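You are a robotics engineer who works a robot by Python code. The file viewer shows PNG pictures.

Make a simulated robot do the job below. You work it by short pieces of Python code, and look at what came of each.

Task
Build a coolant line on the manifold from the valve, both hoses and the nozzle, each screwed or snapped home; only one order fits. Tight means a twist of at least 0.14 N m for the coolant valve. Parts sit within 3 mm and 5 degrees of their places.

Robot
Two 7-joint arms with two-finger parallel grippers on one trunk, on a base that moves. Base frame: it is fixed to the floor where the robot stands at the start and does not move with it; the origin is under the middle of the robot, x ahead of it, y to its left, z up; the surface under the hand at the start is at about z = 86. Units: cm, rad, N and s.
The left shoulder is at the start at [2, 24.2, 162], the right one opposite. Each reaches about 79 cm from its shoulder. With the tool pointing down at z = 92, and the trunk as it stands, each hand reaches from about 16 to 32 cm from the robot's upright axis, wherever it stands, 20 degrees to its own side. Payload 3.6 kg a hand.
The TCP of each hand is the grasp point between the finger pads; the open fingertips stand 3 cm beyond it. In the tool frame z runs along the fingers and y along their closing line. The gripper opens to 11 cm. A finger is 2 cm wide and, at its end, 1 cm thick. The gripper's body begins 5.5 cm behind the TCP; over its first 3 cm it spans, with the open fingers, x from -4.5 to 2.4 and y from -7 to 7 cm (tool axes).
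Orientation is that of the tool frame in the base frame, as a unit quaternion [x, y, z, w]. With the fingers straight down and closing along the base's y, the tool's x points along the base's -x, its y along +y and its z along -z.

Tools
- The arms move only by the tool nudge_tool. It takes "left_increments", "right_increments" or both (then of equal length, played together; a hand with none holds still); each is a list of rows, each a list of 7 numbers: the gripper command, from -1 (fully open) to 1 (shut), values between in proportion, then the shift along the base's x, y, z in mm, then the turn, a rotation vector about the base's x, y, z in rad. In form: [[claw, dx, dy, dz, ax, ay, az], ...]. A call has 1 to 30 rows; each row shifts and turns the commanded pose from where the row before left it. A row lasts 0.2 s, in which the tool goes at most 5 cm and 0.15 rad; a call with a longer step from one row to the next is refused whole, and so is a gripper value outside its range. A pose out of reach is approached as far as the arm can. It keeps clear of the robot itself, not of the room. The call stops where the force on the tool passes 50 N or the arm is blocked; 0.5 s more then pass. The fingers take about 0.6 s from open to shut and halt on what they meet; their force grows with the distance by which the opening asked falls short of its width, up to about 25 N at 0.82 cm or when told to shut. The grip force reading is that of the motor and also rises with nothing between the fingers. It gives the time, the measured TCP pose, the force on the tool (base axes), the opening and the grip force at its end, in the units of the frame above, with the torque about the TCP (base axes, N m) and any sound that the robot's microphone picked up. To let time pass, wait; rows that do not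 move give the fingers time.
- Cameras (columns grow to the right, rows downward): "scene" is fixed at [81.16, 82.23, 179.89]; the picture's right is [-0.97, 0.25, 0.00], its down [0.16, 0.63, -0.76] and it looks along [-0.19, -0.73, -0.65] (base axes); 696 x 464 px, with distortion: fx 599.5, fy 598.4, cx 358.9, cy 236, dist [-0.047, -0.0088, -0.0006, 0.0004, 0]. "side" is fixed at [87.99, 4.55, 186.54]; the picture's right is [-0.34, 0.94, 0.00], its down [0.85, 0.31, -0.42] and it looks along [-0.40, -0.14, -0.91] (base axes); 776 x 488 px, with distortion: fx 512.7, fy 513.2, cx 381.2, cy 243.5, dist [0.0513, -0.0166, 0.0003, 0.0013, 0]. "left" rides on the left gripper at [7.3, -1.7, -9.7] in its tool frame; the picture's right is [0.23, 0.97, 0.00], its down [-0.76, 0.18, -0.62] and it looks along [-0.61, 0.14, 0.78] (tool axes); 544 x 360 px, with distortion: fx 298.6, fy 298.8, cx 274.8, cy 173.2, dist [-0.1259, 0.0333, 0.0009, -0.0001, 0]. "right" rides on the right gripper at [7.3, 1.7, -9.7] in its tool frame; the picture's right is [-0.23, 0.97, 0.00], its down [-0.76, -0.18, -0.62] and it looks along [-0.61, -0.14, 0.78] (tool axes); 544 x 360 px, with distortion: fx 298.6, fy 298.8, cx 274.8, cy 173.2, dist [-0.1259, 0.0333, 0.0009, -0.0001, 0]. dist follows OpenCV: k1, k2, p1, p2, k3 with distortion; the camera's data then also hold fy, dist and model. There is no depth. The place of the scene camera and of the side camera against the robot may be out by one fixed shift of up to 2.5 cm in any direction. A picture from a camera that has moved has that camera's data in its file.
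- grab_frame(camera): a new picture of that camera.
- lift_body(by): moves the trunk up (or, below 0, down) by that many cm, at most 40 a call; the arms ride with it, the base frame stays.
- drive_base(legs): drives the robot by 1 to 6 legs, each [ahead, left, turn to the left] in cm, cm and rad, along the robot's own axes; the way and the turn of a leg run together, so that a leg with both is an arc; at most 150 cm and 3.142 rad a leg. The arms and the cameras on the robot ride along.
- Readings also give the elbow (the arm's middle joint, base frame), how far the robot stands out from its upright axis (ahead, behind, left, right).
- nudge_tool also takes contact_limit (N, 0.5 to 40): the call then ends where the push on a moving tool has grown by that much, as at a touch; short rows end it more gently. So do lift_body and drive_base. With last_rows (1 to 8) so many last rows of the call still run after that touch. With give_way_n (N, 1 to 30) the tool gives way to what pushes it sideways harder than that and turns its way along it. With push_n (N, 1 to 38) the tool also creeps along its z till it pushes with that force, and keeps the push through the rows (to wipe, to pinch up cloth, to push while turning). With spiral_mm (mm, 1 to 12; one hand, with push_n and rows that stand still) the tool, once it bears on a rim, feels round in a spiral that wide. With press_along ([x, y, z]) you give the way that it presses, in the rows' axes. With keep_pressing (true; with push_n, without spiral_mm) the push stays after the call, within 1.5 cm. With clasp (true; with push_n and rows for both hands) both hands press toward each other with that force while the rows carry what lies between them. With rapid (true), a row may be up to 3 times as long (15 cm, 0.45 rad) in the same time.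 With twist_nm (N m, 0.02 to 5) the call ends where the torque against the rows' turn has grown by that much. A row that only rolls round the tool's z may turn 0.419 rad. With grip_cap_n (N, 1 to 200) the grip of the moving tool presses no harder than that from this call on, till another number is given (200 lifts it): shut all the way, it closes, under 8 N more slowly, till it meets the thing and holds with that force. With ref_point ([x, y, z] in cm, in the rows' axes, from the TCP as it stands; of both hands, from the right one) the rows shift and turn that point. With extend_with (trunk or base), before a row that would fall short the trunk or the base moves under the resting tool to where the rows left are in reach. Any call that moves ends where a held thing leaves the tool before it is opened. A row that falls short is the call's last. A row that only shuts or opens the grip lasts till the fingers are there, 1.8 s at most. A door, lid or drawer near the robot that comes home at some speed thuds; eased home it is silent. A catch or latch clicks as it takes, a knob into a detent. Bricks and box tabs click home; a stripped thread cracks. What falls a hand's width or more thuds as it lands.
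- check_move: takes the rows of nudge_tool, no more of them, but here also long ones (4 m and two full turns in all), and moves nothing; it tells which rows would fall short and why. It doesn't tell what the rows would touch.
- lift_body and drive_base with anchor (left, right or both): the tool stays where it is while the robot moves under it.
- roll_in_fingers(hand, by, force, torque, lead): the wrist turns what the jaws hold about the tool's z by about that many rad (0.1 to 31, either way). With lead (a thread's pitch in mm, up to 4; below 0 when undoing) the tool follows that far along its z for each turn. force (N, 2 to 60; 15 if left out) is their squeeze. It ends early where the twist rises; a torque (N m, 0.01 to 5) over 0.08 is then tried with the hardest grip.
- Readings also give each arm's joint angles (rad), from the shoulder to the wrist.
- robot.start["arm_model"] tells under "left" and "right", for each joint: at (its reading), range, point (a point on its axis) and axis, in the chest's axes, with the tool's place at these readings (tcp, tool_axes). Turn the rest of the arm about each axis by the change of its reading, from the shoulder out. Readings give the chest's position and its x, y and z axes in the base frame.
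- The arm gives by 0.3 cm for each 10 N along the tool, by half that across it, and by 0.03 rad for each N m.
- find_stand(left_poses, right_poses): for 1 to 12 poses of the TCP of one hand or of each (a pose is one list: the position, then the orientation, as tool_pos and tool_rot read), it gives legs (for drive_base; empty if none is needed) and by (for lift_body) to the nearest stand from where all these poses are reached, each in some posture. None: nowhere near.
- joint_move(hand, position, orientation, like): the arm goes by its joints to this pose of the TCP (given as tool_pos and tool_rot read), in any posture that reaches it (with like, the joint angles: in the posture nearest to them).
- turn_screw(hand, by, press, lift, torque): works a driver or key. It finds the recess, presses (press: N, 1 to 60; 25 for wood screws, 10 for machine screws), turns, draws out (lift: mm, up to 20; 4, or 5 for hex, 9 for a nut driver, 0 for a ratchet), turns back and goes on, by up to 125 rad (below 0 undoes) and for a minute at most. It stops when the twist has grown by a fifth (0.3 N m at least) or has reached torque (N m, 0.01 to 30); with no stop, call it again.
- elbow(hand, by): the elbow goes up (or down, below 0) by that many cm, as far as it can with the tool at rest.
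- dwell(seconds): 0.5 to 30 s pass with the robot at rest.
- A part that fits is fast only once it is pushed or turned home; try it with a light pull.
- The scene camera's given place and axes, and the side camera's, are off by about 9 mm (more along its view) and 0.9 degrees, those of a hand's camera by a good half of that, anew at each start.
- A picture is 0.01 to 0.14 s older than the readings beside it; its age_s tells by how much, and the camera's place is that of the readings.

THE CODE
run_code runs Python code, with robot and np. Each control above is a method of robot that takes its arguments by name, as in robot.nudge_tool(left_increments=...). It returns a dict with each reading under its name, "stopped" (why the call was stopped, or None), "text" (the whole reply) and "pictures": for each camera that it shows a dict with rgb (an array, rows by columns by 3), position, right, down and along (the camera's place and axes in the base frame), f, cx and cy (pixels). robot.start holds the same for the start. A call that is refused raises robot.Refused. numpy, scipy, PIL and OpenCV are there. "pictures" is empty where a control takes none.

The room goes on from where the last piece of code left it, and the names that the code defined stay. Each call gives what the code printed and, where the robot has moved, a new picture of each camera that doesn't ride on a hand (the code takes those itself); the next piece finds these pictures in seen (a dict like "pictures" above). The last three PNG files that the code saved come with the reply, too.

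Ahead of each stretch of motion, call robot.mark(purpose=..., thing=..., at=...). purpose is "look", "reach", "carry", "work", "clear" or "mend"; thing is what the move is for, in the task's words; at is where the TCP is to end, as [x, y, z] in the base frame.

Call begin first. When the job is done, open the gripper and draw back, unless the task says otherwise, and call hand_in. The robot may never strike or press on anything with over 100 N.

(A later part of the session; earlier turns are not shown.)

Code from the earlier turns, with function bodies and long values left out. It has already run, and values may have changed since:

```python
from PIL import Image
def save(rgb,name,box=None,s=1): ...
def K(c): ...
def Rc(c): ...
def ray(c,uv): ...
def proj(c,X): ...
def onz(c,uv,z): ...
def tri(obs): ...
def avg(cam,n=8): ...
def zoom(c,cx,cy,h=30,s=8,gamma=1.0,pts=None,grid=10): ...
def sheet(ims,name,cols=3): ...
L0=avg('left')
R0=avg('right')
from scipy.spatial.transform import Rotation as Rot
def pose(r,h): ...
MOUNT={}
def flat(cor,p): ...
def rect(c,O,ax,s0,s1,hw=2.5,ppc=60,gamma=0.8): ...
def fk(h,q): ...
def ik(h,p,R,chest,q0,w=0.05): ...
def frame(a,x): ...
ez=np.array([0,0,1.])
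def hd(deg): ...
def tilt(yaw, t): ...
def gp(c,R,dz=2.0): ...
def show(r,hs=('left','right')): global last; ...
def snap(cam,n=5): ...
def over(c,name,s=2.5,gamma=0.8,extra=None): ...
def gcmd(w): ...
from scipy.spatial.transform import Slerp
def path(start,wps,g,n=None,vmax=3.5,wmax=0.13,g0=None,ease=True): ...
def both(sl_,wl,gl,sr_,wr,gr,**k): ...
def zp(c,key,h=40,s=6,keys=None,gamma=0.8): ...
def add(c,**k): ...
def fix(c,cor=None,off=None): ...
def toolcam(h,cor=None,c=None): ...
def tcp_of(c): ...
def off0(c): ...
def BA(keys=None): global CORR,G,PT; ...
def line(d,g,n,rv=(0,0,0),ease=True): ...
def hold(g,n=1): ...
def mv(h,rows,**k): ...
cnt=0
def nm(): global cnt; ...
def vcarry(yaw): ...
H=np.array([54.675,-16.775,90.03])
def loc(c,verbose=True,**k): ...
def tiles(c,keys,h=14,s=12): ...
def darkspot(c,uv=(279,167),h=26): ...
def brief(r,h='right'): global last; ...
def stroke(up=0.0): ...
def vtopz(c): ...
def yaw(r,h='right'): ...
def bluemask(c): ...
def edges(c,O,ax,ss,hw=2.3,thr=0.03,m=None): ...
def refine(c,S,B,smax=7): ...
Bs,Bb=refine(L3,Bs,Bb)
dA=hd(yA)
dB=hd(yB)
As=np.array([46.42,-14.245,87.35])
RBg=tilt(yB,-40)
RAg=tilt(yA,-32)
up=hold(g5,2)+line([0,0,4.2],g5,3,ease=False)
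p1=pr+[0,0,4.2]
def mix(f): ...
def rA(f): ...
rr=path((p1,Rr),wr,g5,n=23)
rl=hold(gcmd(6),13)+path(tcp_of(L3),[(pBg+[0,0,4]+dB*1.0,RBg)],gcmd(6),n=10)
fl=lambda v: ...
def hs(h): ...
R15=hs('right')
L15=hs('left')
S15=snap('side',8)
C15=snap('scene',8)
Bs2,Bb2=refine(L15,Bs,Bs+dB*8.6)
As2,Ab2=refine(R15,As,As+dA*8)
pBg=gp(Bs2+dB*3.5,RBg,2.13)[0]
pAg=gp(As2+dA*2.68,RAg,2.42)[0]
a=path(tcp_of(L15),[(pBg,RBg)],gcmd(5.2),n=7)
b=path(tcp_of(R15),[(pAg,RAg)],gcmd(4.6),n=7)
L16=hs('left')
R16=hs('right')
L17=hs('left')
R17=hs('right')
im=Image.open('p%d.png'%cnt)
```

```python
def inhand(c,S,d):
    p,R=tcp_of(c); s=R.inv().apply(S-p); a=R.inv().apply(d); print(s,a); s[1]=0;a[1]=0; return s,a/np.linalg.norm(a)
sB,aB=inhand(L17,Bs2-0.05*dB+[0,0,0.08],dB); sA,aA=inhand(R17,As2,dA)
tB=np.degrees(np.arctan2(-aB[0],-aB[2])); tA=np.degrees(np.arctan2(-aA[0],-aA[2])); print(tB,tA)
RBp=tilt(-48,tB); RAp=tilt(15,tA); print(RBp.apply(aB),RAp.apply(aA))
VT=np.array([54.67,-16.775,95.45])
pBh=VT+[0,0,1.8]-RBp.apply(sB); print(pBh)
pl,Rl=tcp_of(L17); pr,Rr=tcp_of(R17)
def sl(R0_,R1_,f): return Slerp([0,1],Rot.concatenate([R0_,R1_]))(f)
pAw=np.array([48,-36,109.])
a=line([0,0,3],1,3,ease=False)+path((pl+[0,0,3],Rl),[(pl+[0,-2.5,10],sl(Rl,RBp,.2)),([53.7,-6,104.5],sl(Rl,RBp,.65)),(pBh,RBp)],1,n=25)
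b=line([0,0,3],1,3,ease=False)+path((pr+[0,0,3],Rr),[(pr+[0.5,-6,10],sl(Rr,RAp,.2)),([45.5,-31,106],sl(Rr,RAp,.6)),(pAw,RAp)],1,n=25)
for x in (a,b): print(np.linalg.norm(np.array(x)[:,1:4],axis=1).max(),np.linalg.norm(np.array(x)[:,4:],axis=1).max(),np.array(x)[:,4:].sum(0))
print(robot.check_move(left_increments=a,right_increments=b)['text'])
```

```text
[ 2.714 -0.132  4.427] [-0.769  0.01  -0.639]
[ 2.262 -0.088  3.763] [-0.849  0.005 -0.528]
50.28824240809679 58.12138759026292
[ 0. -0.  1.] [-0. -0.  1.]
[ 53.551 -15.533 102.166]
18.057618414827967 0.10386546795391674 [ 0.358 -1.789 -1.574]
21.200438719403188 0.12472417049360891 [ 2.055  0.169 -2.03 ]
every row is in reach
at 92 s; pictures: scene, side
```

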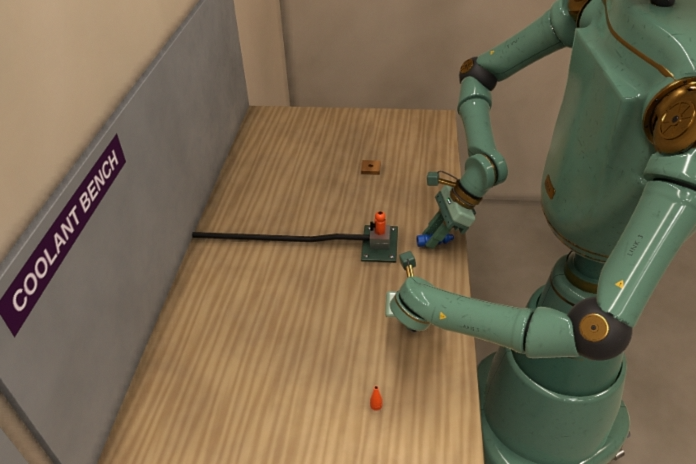

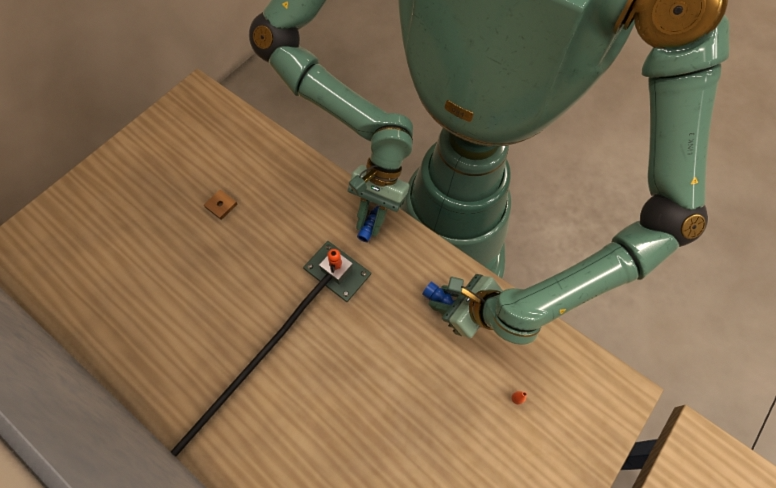

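```python
def vcam(h,p,R):
    c=dict(L0 if h=='left' else R0); c['off']=0; c['position']=p+R.apply(MOUNT[h][0]); c['right'],c['down'],c['along']=MOUNT[h][1]@R.as_matrix().T; return fix(c)
pAw=np.array([47,-31.5,101.]); RAw=tilt(22,tA)
print(proj(vcam('right',pAw,RAw),[VT,VT+[0,0,4],VT+[0,0,10],H]))
b=line([0,0,3],1,3,ease=False)+path((pr+[0,0,3],Rr),[(pr+[0.3,-5,7.5],sl(Rr,RAw,.2)),([45,-28.5,100],sl(Rr,RAw,.6)),(pAw,RAw)],1,n=23)+hold(1,2)
print(np.linalg.norm(np.array(b)[:,4:],axis=1).max())
t=robot.check_move(left_increments=a,right_increments=b)['text']; print(t)
if 'every row is in reach' in t:
    robot.mark(purpose='carry',thing='both hoses, the thick one onto the valve',at=fl(pBh))
    r=show(robot.nudge_tool(left_increments=a,right_increments=b))
    L18=hs('left');R18=hs('right');S18=snap('side');C18=snap('scene');print(tcp_of(L18)[0]-pBh)
    p,R=tcp_of(L18); ex={'VT':VT,'sock':p+R.apply(sB),'ball':p+R.apply(sB+aB*8.75)}
    over(L18,nm(),extra=ex);over(R18,nm(),extra=ex)
```

```text
[[414.654  52.244]
 [423.201 102.263]
 [433.852 175.936]
 [401.632 -14.881]]
0.13245993399111966
every row is in reach
t 97.7 stopped None
  left [53.63, -15.59, 102.32] [0.368, 0.829, -0.175, 0.383] F [0.1, 0.3, 0.6] T [-0.04, 0.01, 0.0] w 3.07 g 23.6 q [0.878, 0.304, -1.351, 1.766, 0.572, -1.232, 1.253] el [42.22, 24.34, 113.62]
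  right [47.07, -31.53, 100.94] [-0.166, 0.858, 0.095, 0.476] F [-0.5, -0.9, -0.1] T [0.03, -0.02, 0.03] w 2.49 g 24.6 q [0.244, 1.005, -0.705, 2.021, 0.759, -0.522, 0.421] el [6.14, -49.4, 116.64]
   left joints allow a turn about the tool's z of [5.585, -2.269]
   right joints allow a turn about the tool's z of [3.316, -5.411]
   stops so far 1
  chest [10.73, 0.26, 133.86] [9.19, 0.97, -0.245]
[ 0.06  -0.133  0.107]
at 98 s; pictures: scene, side, p27.png, p28.png
```

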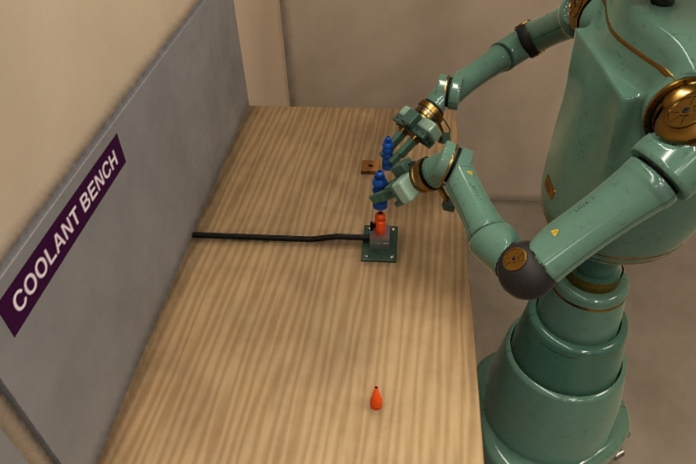

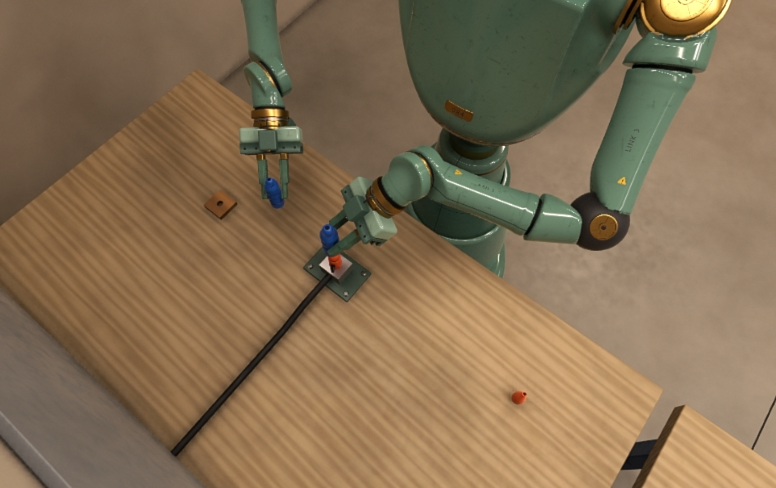

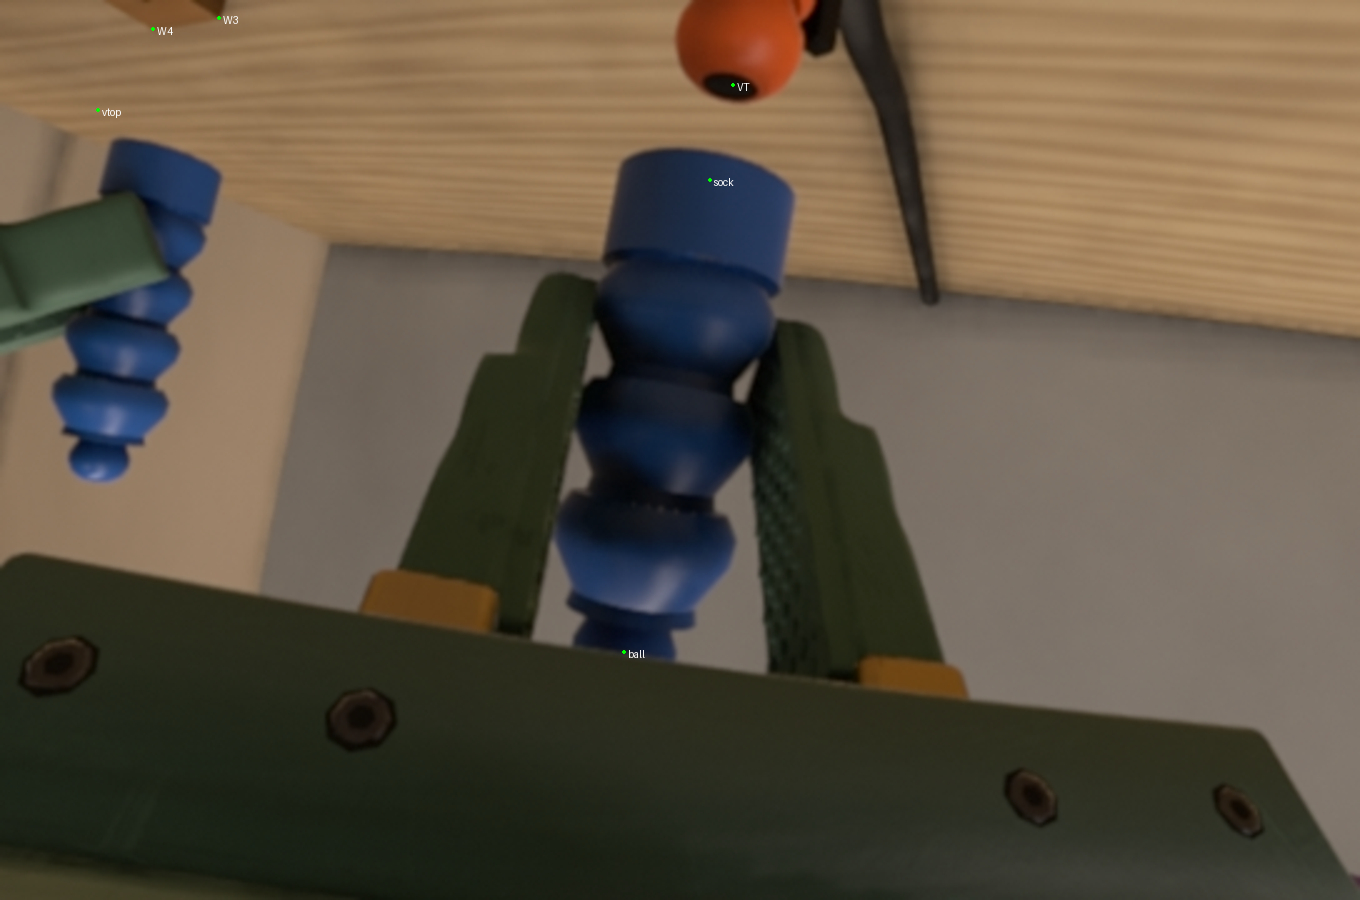

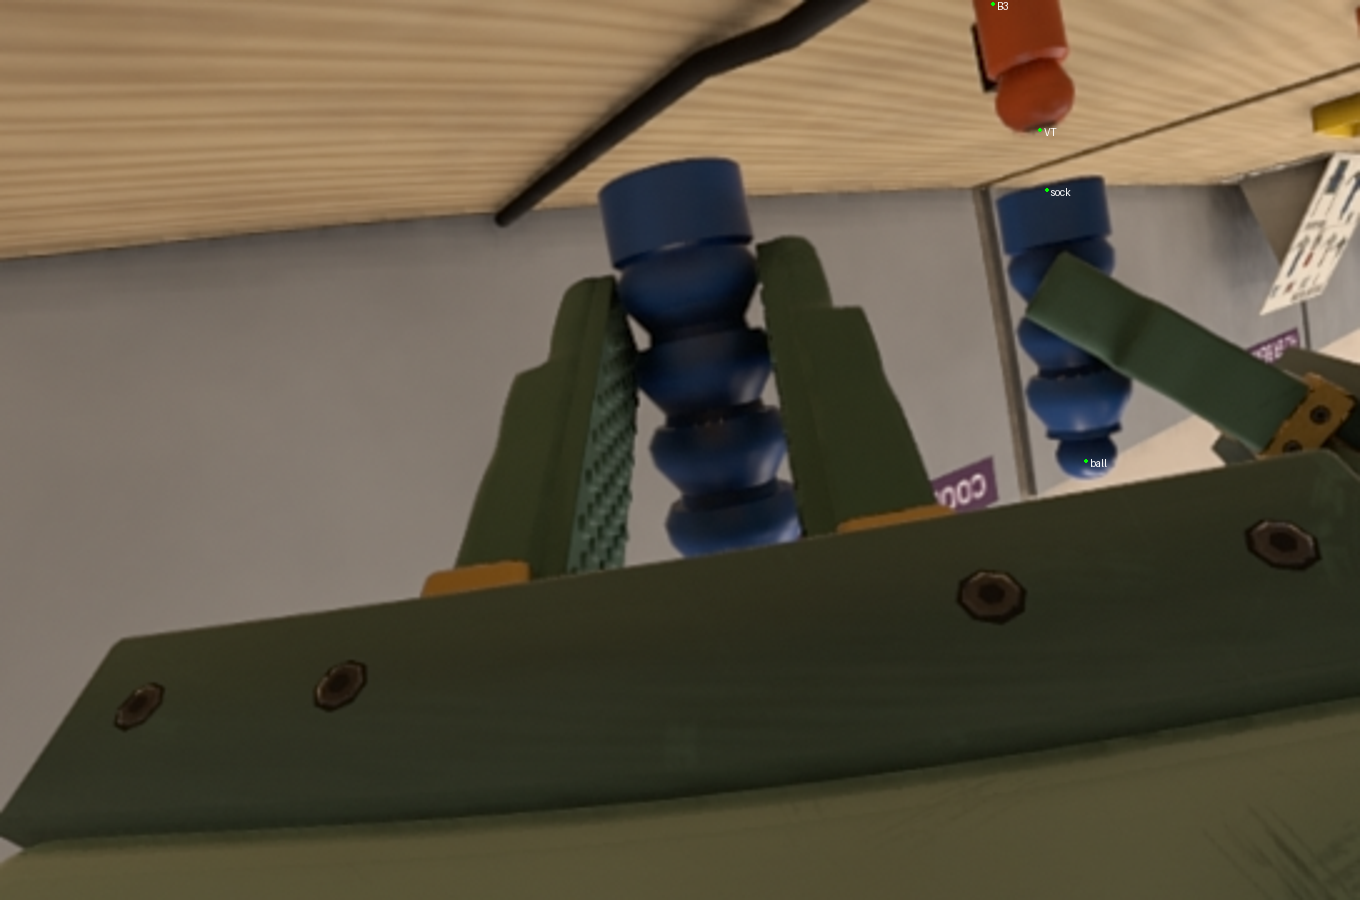

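```python
def orangemask(c):
    a=c['rgb']; return (a[...,0]-1.0*a[...,1])/(a[...,0]+a[...,1]+10)
def bm(c):
    a=c['rgb']; return (a[...,2]-a[...,0])/(a.sum(-1)+20)
A_=[];b_=[]
for c in (L18,R18):
    e1,n=edges(c,VT,ez,[-1.3,-1.1,-0.9,-0.7],hw=1.6,thr=0.3,m=orangemask(c))
    e2,n=edges(c,VT,ez,[2.3,2.7,3.1,3.4,8.4,8.6,10.5],thr=0.03)
    print(c['name'],n,'\n',e1.T,'\n',e2.T); A_.append(n[:2]); b_.append(e2[:4,1].mean()-e1[:,1].mean())
err=np.linalg.solve(A_,b_); print('socket - ball',err)
p,R=tcp_of(R18)
sheet([rect(L18,VT,ez,-4,12,ppc=55),rect(R18,VT,ez,-4,12,ppc=55),rect(C18,VT,ez,-4,12,ppc=55),rect(S18,VT,ez,-4,12,ppc=55),rect(L18,p+R.apply(sA),R.apply(aA),-4,12,ppc=55)],nm(),5)
```

```text
left [ 0.665  0.747 -0.   ] 
 [[-1.3   -1.1   -0.9   -0.7  ]
 [ 0.05   0.035 -0.04  -0.04 ]
 [ 2.44   2.49   2.38   2.34 ]] 
 [[ 2.3    2.7    3.1    3.4    8.4    8.6   10.5  ]
 [-0.075 -0.07  -0.065 -0.055 -0.01  -0.03  -0.015]
 [ 3.11   3.1    3.09   3.11   3.14   3.18   1.79 ]]
right [-0.684  0.73   0.   ] 
 [[-1.3   -1.1   -0.9   -0.7  ]
 [ 0.     0.01   0.005  0.01 ]
 [ 2.22   2.3    2.29   2.16 ]] 
 [[ 2.3    2.7    3.1    3.4    8.4    8.6   10.5  ]
 [-0.09  -0.09  -0.105 -0.105 -0.155 -0.135 -0.145]
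 [ 3.18   3.18   3.19   3.17   3.11   3.11   1.79 ]]
socket - ball [ 0.028 -0.116]
at 98 s; pictures: p29.png
```

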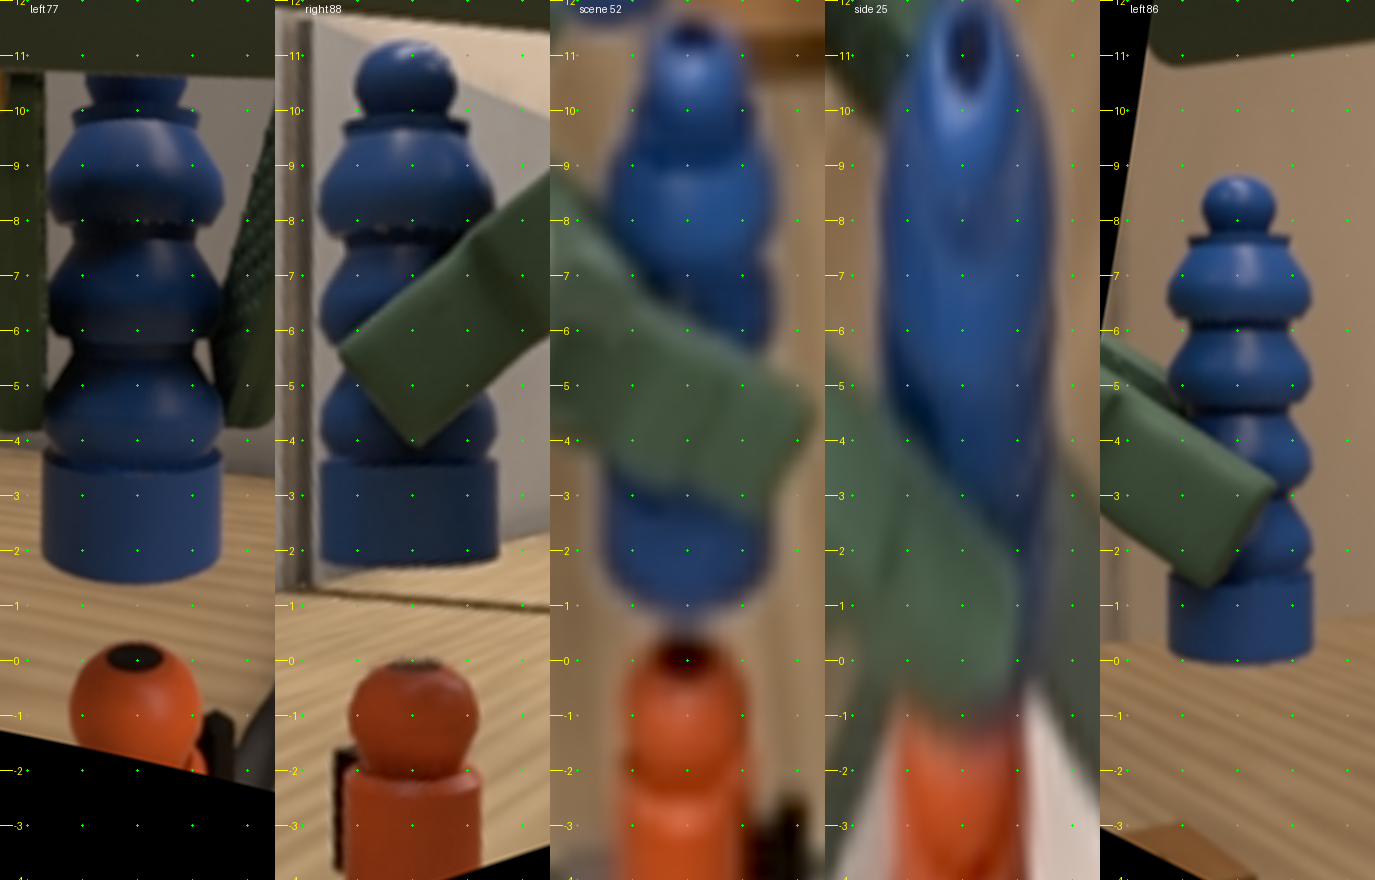

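```python
robot.mark(purpose='work',thing='thick hose',at=fl(pBh-[0,0,3.6]))
r=mv('left',line([-0.05,0.09,-1.4],1,3,ease=False)+line([0,0,-2.4],1,12,ease=False),contact_limit=7)
L19=hs('left');R19=hs('right')
sheet([rect(L19,VT,ez,-4,12,ppc=55),rect(R19,VT,ez,-4,12,ppc=55)],nm(),5)
```

```text
t 100.9 stopped None
  left [53.57, -15.51, 98.48] [0.367, 0.827, -0.176, 0.388] F [1.5, -0.2, 5.3] T [-0.04, -0.06, -0.01] w 3.07 g 23.8 q [0.819, 0.295, -1.375, 1.686, 0.45, -1.119, 1.237] el [41.13, 24.15, 112.48]
   left joints allow a turn about the tool's z of [5.585, -2.094]
   stops so far 1
  chest [10.7, 0.28, 133.87] [9.19, 0.97, -0.245]
at 101 s; pictures: scene, side, p30.png
```

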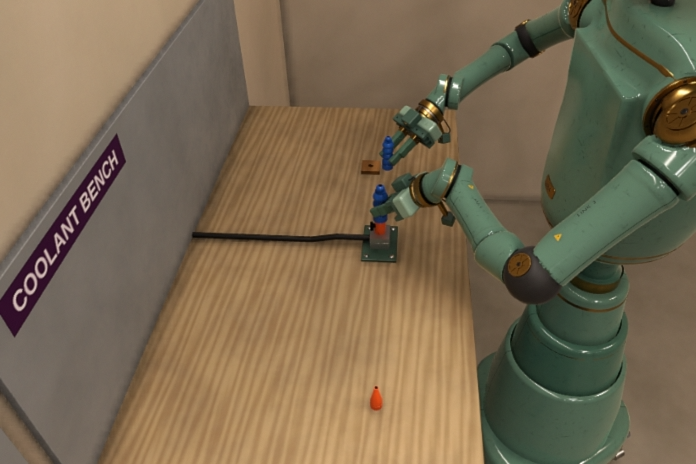

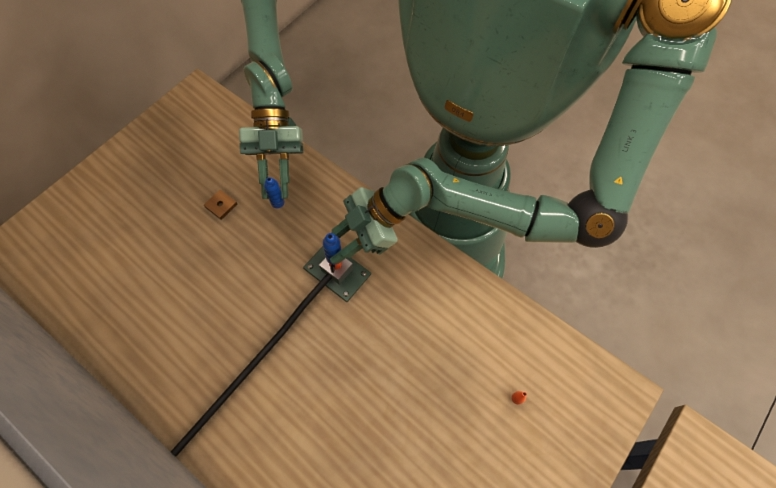

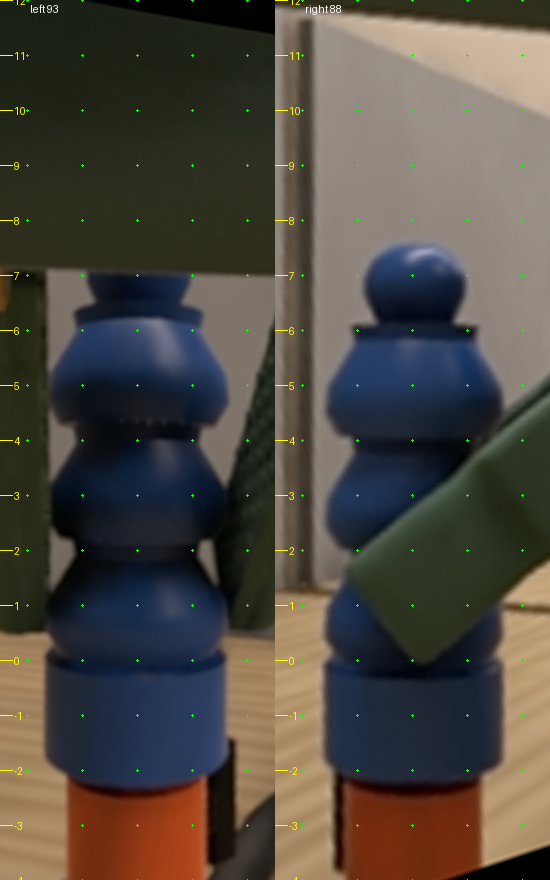

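```python
r=mv('left',hold(1,4),push_n=22,press_along=[0,0,-1]); print(r['text'][-400:])
L20=hs('left');R20=hs('right')
sheet([rect(R19,VT,ez,-4,9,ppc=65),rect(R20,VT,ez,-4,9,ppc=65),rect(L20,VT,ez,-4,9,ppc=65)],nm(),5)
```

```text
t 101.9 stopped None
  left [53.57, -15.47, 98.52] [0.367, 0.824, -0.177, 0.393] F [1.4, -1.4, 21.5] T [-0.03, -0.27, 0.03] w 3.07 g 24.5 q [0.812, 0.295, -1.374, 1.679, 0.428, -1.103, 1.236] el [41.03, 24.34, 111.85]
   left_mean force [-0.53, 1.18, 16.3]
   right_mean force [-0.26, 0.18, -0.16]
   left joints allow a turn about the tool's z of [5.585, -2.094]
   heard snap
   stops so far 1
  chest [10.62, 0.44, 133.96] [9.19, 0.98, -0.245]
7, -0.522, 0.421]
right_elbow: [5.94, -49.34, 116.59]
left joints allow a turn about the tool's z of: [5.585, -2.094]
trunk travel left (down, up): [-45.3, 31.0]
robot x, y, heading: [9.19, 0.98, -0.245]
stands out: [50.9, 32.6, 36.7, 57.3]
chest position: [10.62, 0.44, 133.96]
chest axes: [[0.9689, -0.2434, -0.0442], [0.2436, 0.9699, -0.0001], [0.0429, -0.0106, 0.999]]
heard: snap
stops so far: 1
at 102 s; pictures: scene, side, p31.png
```

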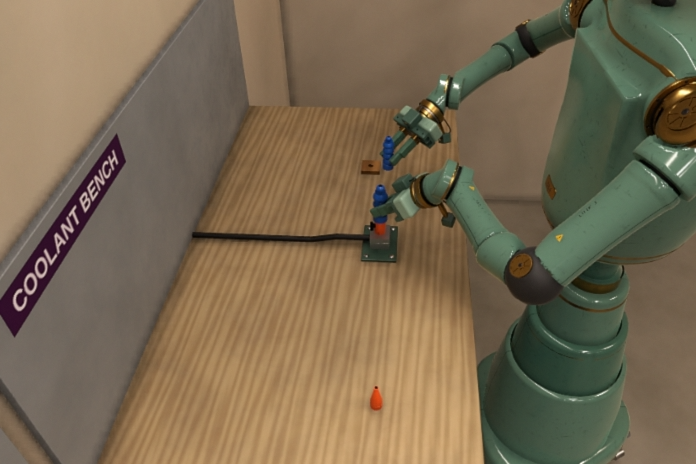

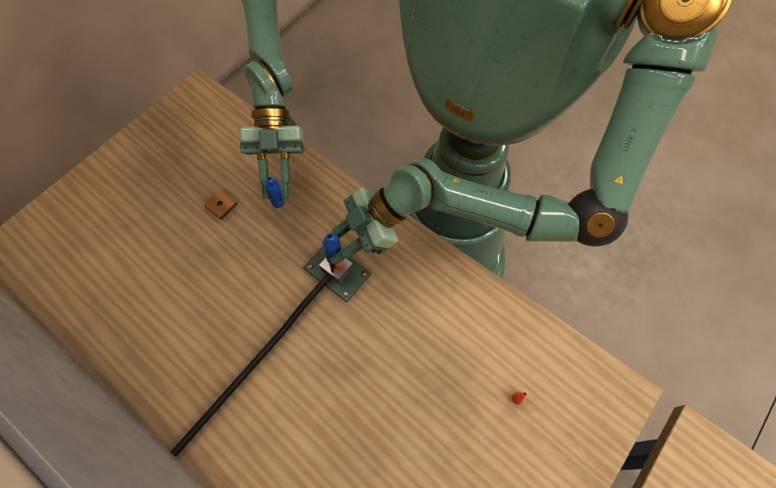

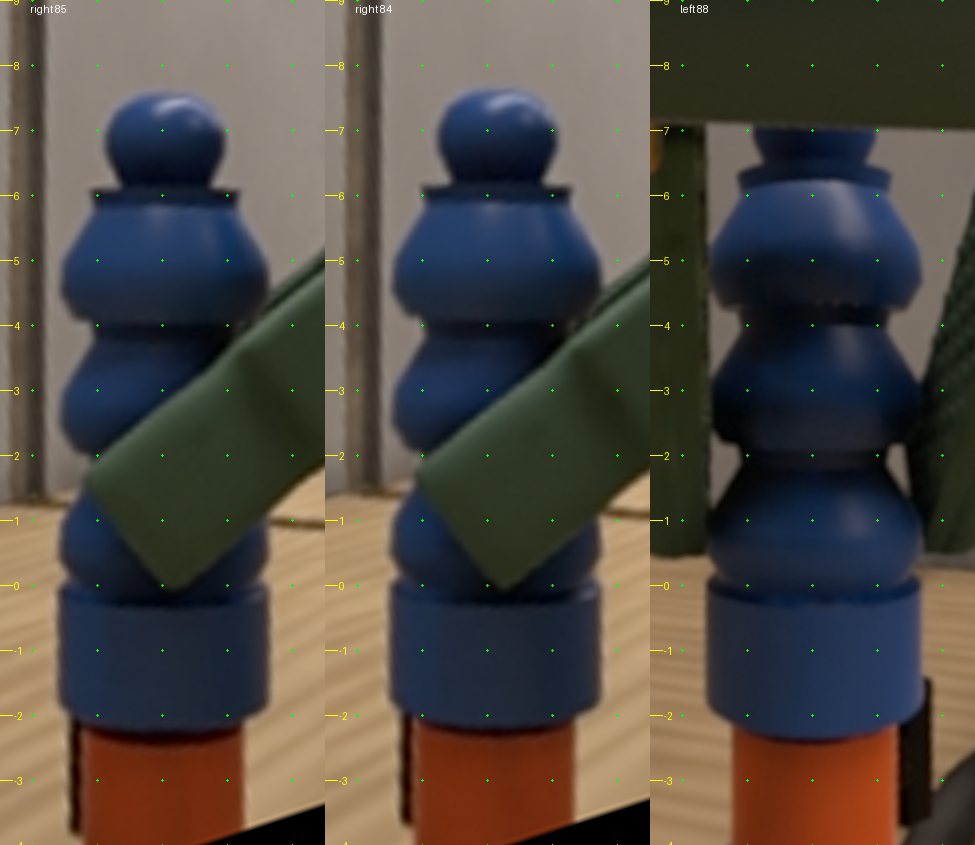

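```python
r=mv('left',hold(1,3),push_n=4,press_along=[0,0,1])
L21=hs('left');R21=hs('right')
sheet([rect(R20,VT,ez,-4,9,ppc=50),rect(R21,VT,ez,-4,9,ppc=50),rect(L21,VT,ez,-4,9,ppc=50)],nm(),5)
print(PT['ntop'])
```

```text
t 103.0 stopped None
  left [53.6, -15.42, 99.16] [0.368, 0.828, -0.175, 0.385] F [0.6, 0.8, -0.6] T [0.02, 0.02, 0.0] w 3.07 g 24.3 q [0.824, 0.295, -1.363, 1.7, 0.48, -1.143, 1.229] el [41.4, 24.03, 112.57]
   left_mean force [-0.1, -1.06, 0.86]
   right_mean force [-0.15, 0.18, -0.25]
   left joints allow a turn about the tool's z of [5.585, -2.094]
   heard pop
   stops so far 1
  chest [10.56, 0.55, 134.02] [9.19, 0.97, -0.245]
[66.714 24.293 91.509]
at 103 s; pictures: scene, side, p32.png
```

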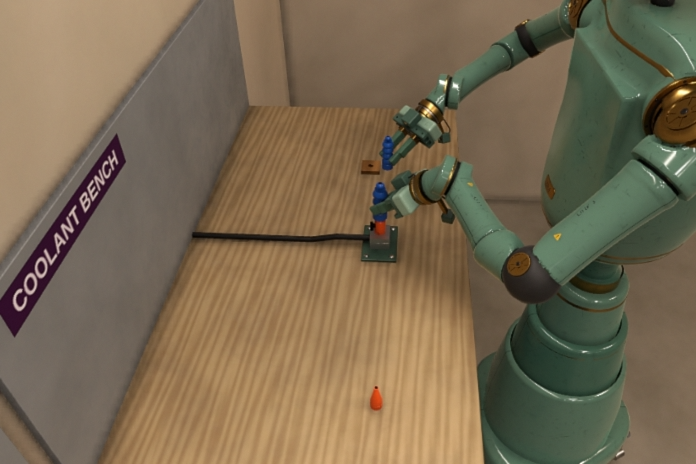

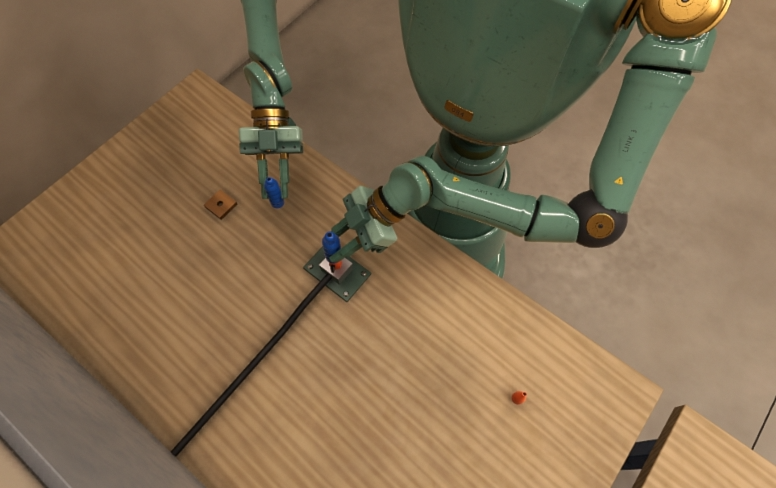

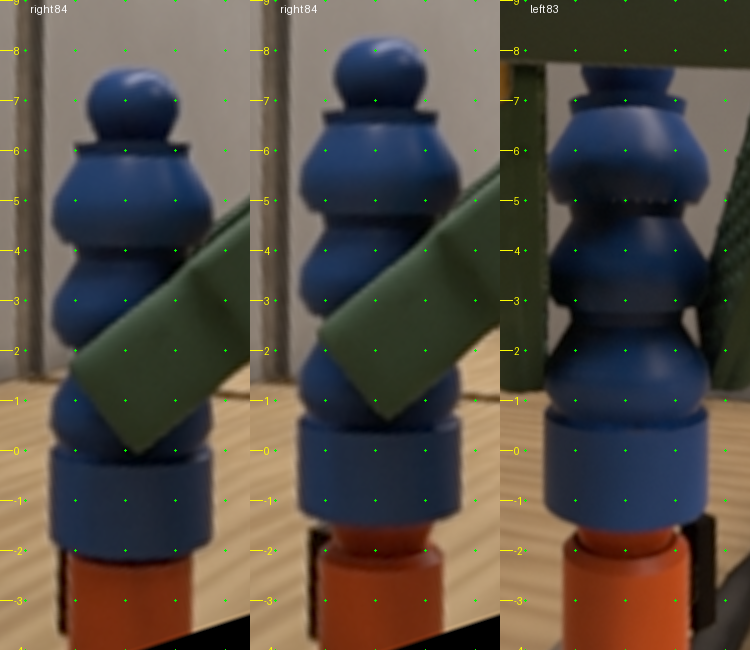

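```python
robot.mark(purpose='mend',thing='thick hose',at=fl(pBh-[0,0,3.7]))
r=mv('left',line([0,0,1.7],1,4))
L22=hs('left');R22=hs('right')
def offs(cs,O,low,lowmask,lowthr,up,upmask,upthr,hw=1.5):
    A_=[];b_=[]
    for c in cs:
        e1,n=edges(c,O,ez,low,hw=hw,thr=lowthr,m=lowmask(c)); e2,n=edges(c,O,ez,up,hw=2.0,thr=upthr,m=upmask(c))
        print(c['name'],e1[:,1:].T,e2[:,1:].T,sep='\n'); A_.append(n[:2]); b_.append(e2[:,1].mean()-e1[:,1].mean())
    return np.linalg.solve(A_,b_)
err=offs((L22,R22),VT,[-0.8,-0.7,-0.6],orangemask,0.3,[0.9,1.3,1.7],bm,0.03); print(err)
sheet([rect(R22,VT,ez,-4,11,ppc=50),rect(L22,VT,ez,-4,11,ppc=50)],nm(),5)
```

```text
t 104.1 stopped None
  left [53.51, -15.52, 100.74] [0.367, 0.828, -0.175, 0.385] F [-0.4, -1.0, -1.2] T [0.0, -0.01, -0.02] w 3.07 g 24.3 q [0.838, 0.302, -1.344, 1.742, 0.522, -1.194, 1.23] el [41.99, 24.3, 113.06]
   left joints allow a turn about the tool's z of [5.585, -2.094]
   stops so far 1
  chest [10.61, 0.51, 134.0] [9.19, 0.97, -0.245]
left
[[-0.045 -0.04  -0.045]
 [ 2.33   2.28   2.19 ]]
[[0.065 0.065 0.06 ]
 [3.11  3.11  3.12 ]]
right
[[0.035 0.03  0.035]
 [2.29  2.28  2.25 ]]
[[ 0.01   0.015 -0.01 ]
 [ 3.06   3.07   3.1  ]]
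[0.099 0.054]
at 104 s; pictures: scene, side, p33.png
```

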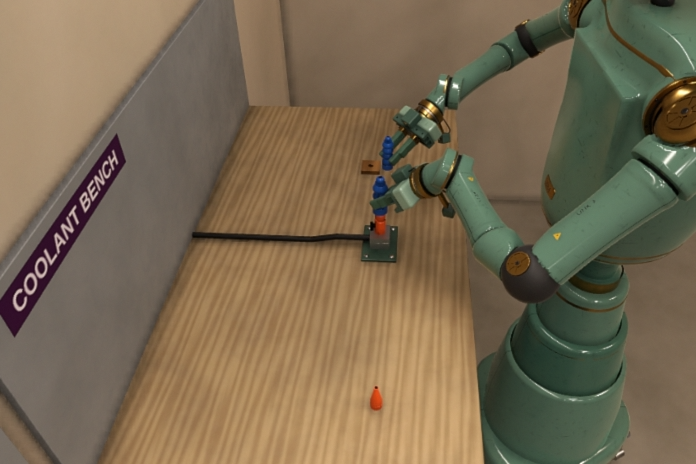

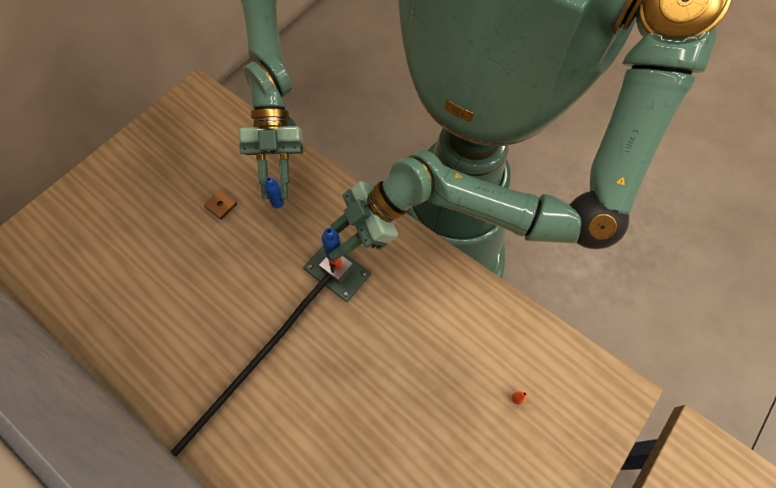

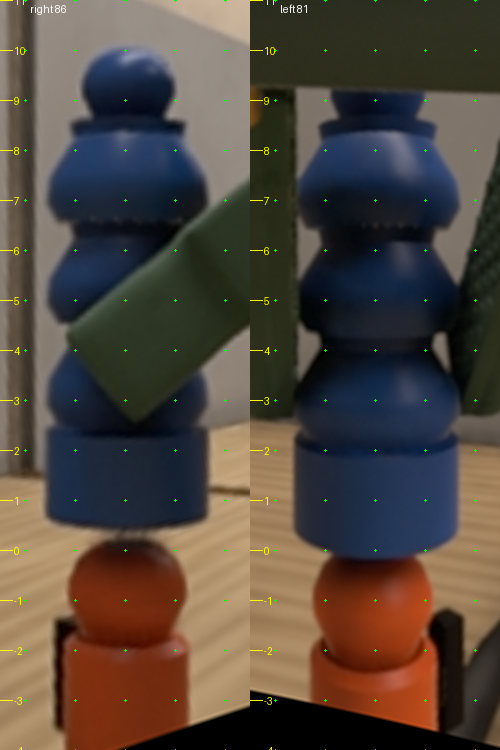

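```python
r=mv('left',line([-0.08,-0.05,-0.3],1,1)+line([0,0,-1.9],1,5))
r=mv('left',hold(1,6),push_n=28,press_along=[0,0,-1])
L23=hs('left');R23=hs('right')
sheet([rect(R20,VT,ez,-4,9,ppc=50),rect(R23,VT,ez,-4,9,ppc=50),rect(L23,VT,ez,-4,9,ppc=50)],nm(),5)
```

```text
t 106.2 stopped None
  left [53.53, -15.48, 98.69] [0.367, 0.828, -0.175, 0.386] F [2.5, -0.4, -0.9] T [-0.02, -0.04, 0.0] w 3.07 g 24.3 q [0.806, 0.291, -1.358, 1.691, 0.459, -1.134, 1.223] el [40.82, 24.17, 112.1]
   left joints allow a turn about the tool's z of [5.585, -2.094]
   stops so far 1
  chest [10.81, 0.45, 133.85] [9.19, 0.97, -0.245]
t 107.6 stopped None
  left [53.5, -15.48, 98.46] [0.366, 0.822, -0.178, 0.398] F [3.3, 3.1, 26.7] T [-0.15, -0.31, 0.08] w 3.07 g 25.1 q [0.789, 0.291, -1.356, 1.679, 0.407, -1.101, 1.223] el [40.74, 24.13, 111.66]
   left_mean force [1.97, 2.46, 18.72]
   right_mean force [-0.01, -0.16, -0.23]
   left joints allow a turn about the tool's z of [5.585, -2.094]
   heard snap
   stops so far 1
  chest [10.62, 0.54, 134.07] [9.19, 0.97, -0.245]
at 108 s; pictures: scene, side, p34.png
```

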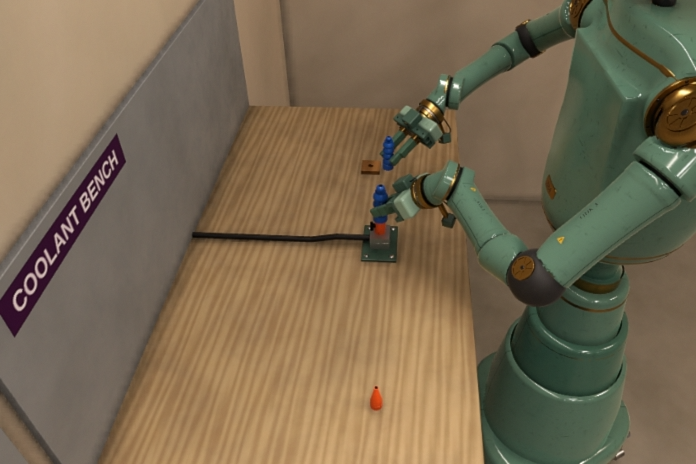

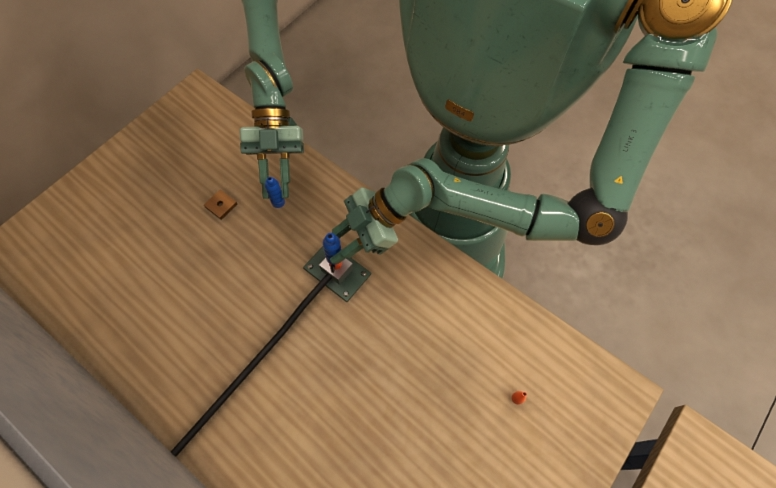

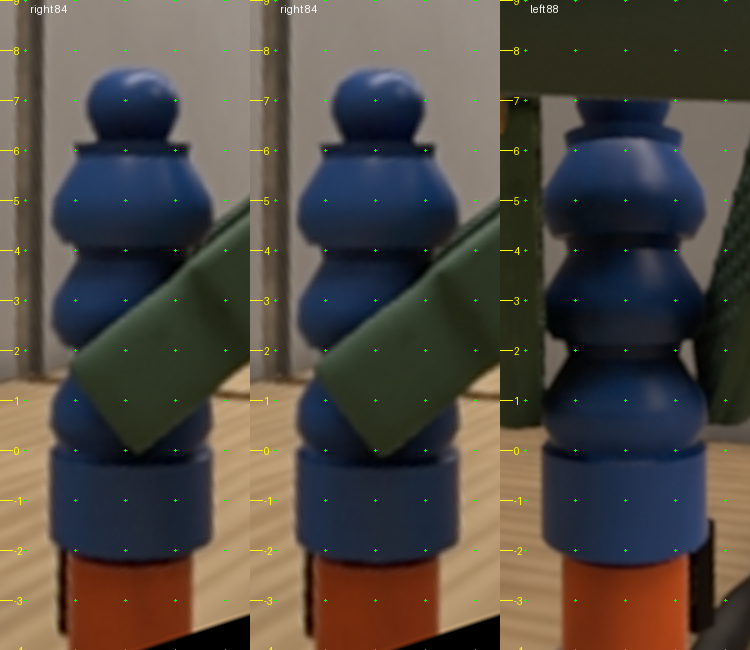

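```python
def ease(h,dz):
    r=robot.nudge_tool(**{h+'_increments':line([0,0,dz],1,2,ease=False)+hold(1,3)}); brief(r,h); print('  mean',r.get(h+'_mean force')); return r
r=ease('left',0.35)
```

```text
108.7 None [53.51, -15.5, 98.47] F [3.1, 4.0, 18.6] T [-0.17, -0.37, 0.05] w 3.07 g 25.3 j 0.29 1.223 []
  mean [2.85, 3.04, 18.76]
at 109 s; pictures: scene, side
```

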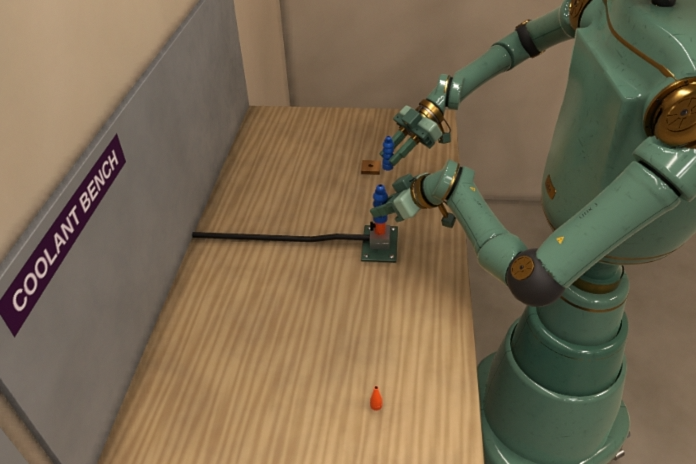

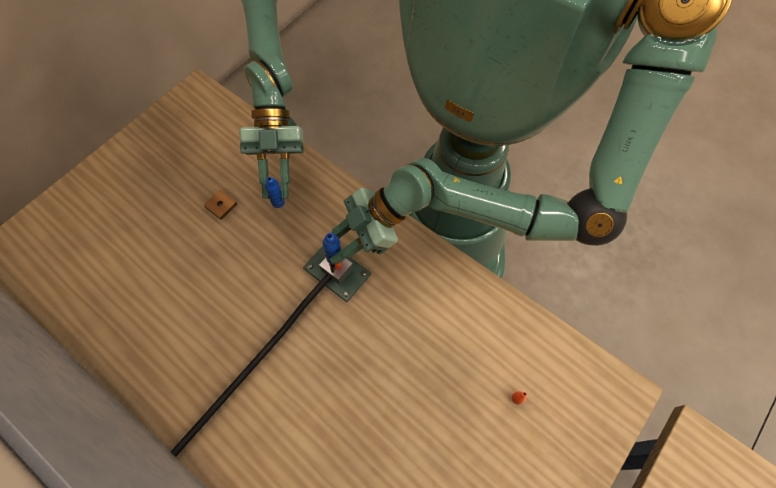

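```python
def pulltest(h,f,first,k=0.03):
    dz=first
    for i in range(4):
        r=ease(h,dz); f2=r[h+'_mean force'][2]
        if 'heard' in r or f2<-2.5 or abs(f2-f)<0.7: return r
        k=float(np.clip(dz/max(f-f2,0.1),0.015,0.04)); f=f2; dz=(f+3.8)*k*0.9; print('k',k,'next',dz)
    return r
r=pulltest('left',18.76,0.5)
L24=hs('left');R24=hs('right')
sheet([rect(R23,VT,ez,-4,9,ppc=50),rect(R24,VT,ez,-4,9,ppc=50),rect(L24,VT,ez,-4,9,ppc=50)],nm(),5)
```

```text
109.8 None [53.53, -15.5, 98.48] F [2.2, 1.0, 6.7] T [-0.25, -0.39, 0.0] w 3.07 g 24.8 j 0.291 1.22 []
  mean [2.68, 0.63, 6.91]
k 0.04 next 0.38556000000000007
110.9 None [53.54, -15.51, 98.5] F [3.3, -0.3, -0.9] T [-0.14, -0.23, -0.03] w 3.07 g 24.5 j 0.291 1.216 []
  mean [2.68, 0.16, -0.95]
k 0.04 next 0.1026
112.0 None [53.54, -15.51, 98.5] F [3.5, -0.7, -2.1] T [-0.16, -0.28, -0.05] w 3.07 g 24.7 j 0.291 1.215 []
  mean [2.67, -0.1, -2.45]
k 0.04 next 0.04859999999999999
113.1 None [53.54, -15.51, 98.5] F [3.6, 0.3, -2.0] T [-0.09, -0.26, -0.04] w 3.07 g 24.5 j 0.291 1.215 []
  mean [2.43, -0.24, -2.45]
at 113 s; pictures: scene, side, p35.png
```

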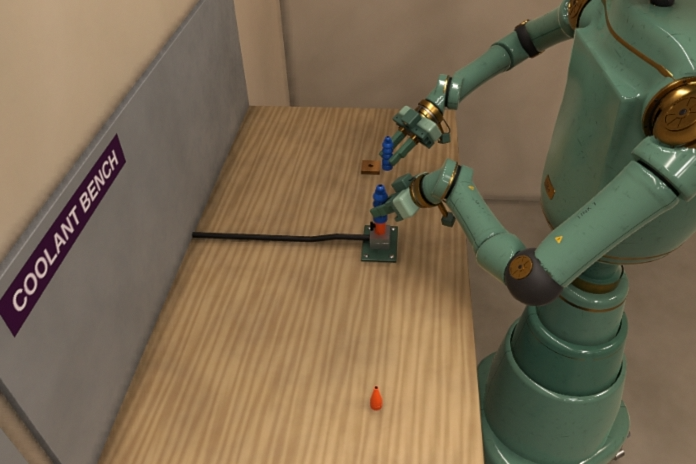

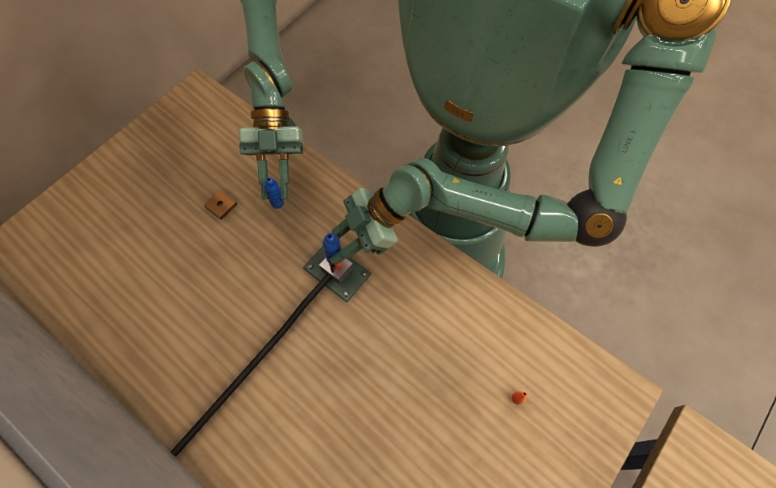

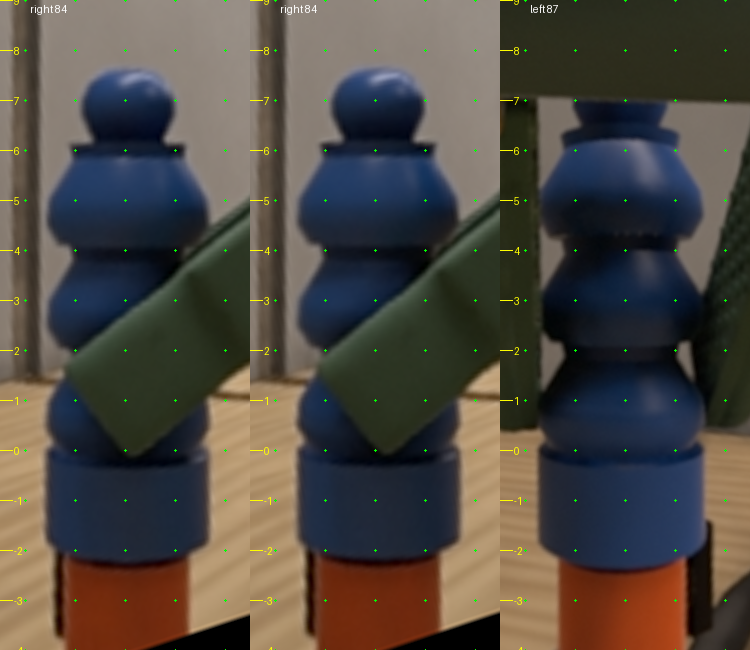

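```python
r=ease('left',0.12)
```

```text
114.3 None [53.54, -15.5, 98.5] F [2.6, -1.6, -5.6] T [-0.03, -0.22, 0.0] w 3.07 g 24.7 j 0.291 1.213 []
  mean [2.76, -0.42, -4.31]
at 114 s; pictures: scene, side
```

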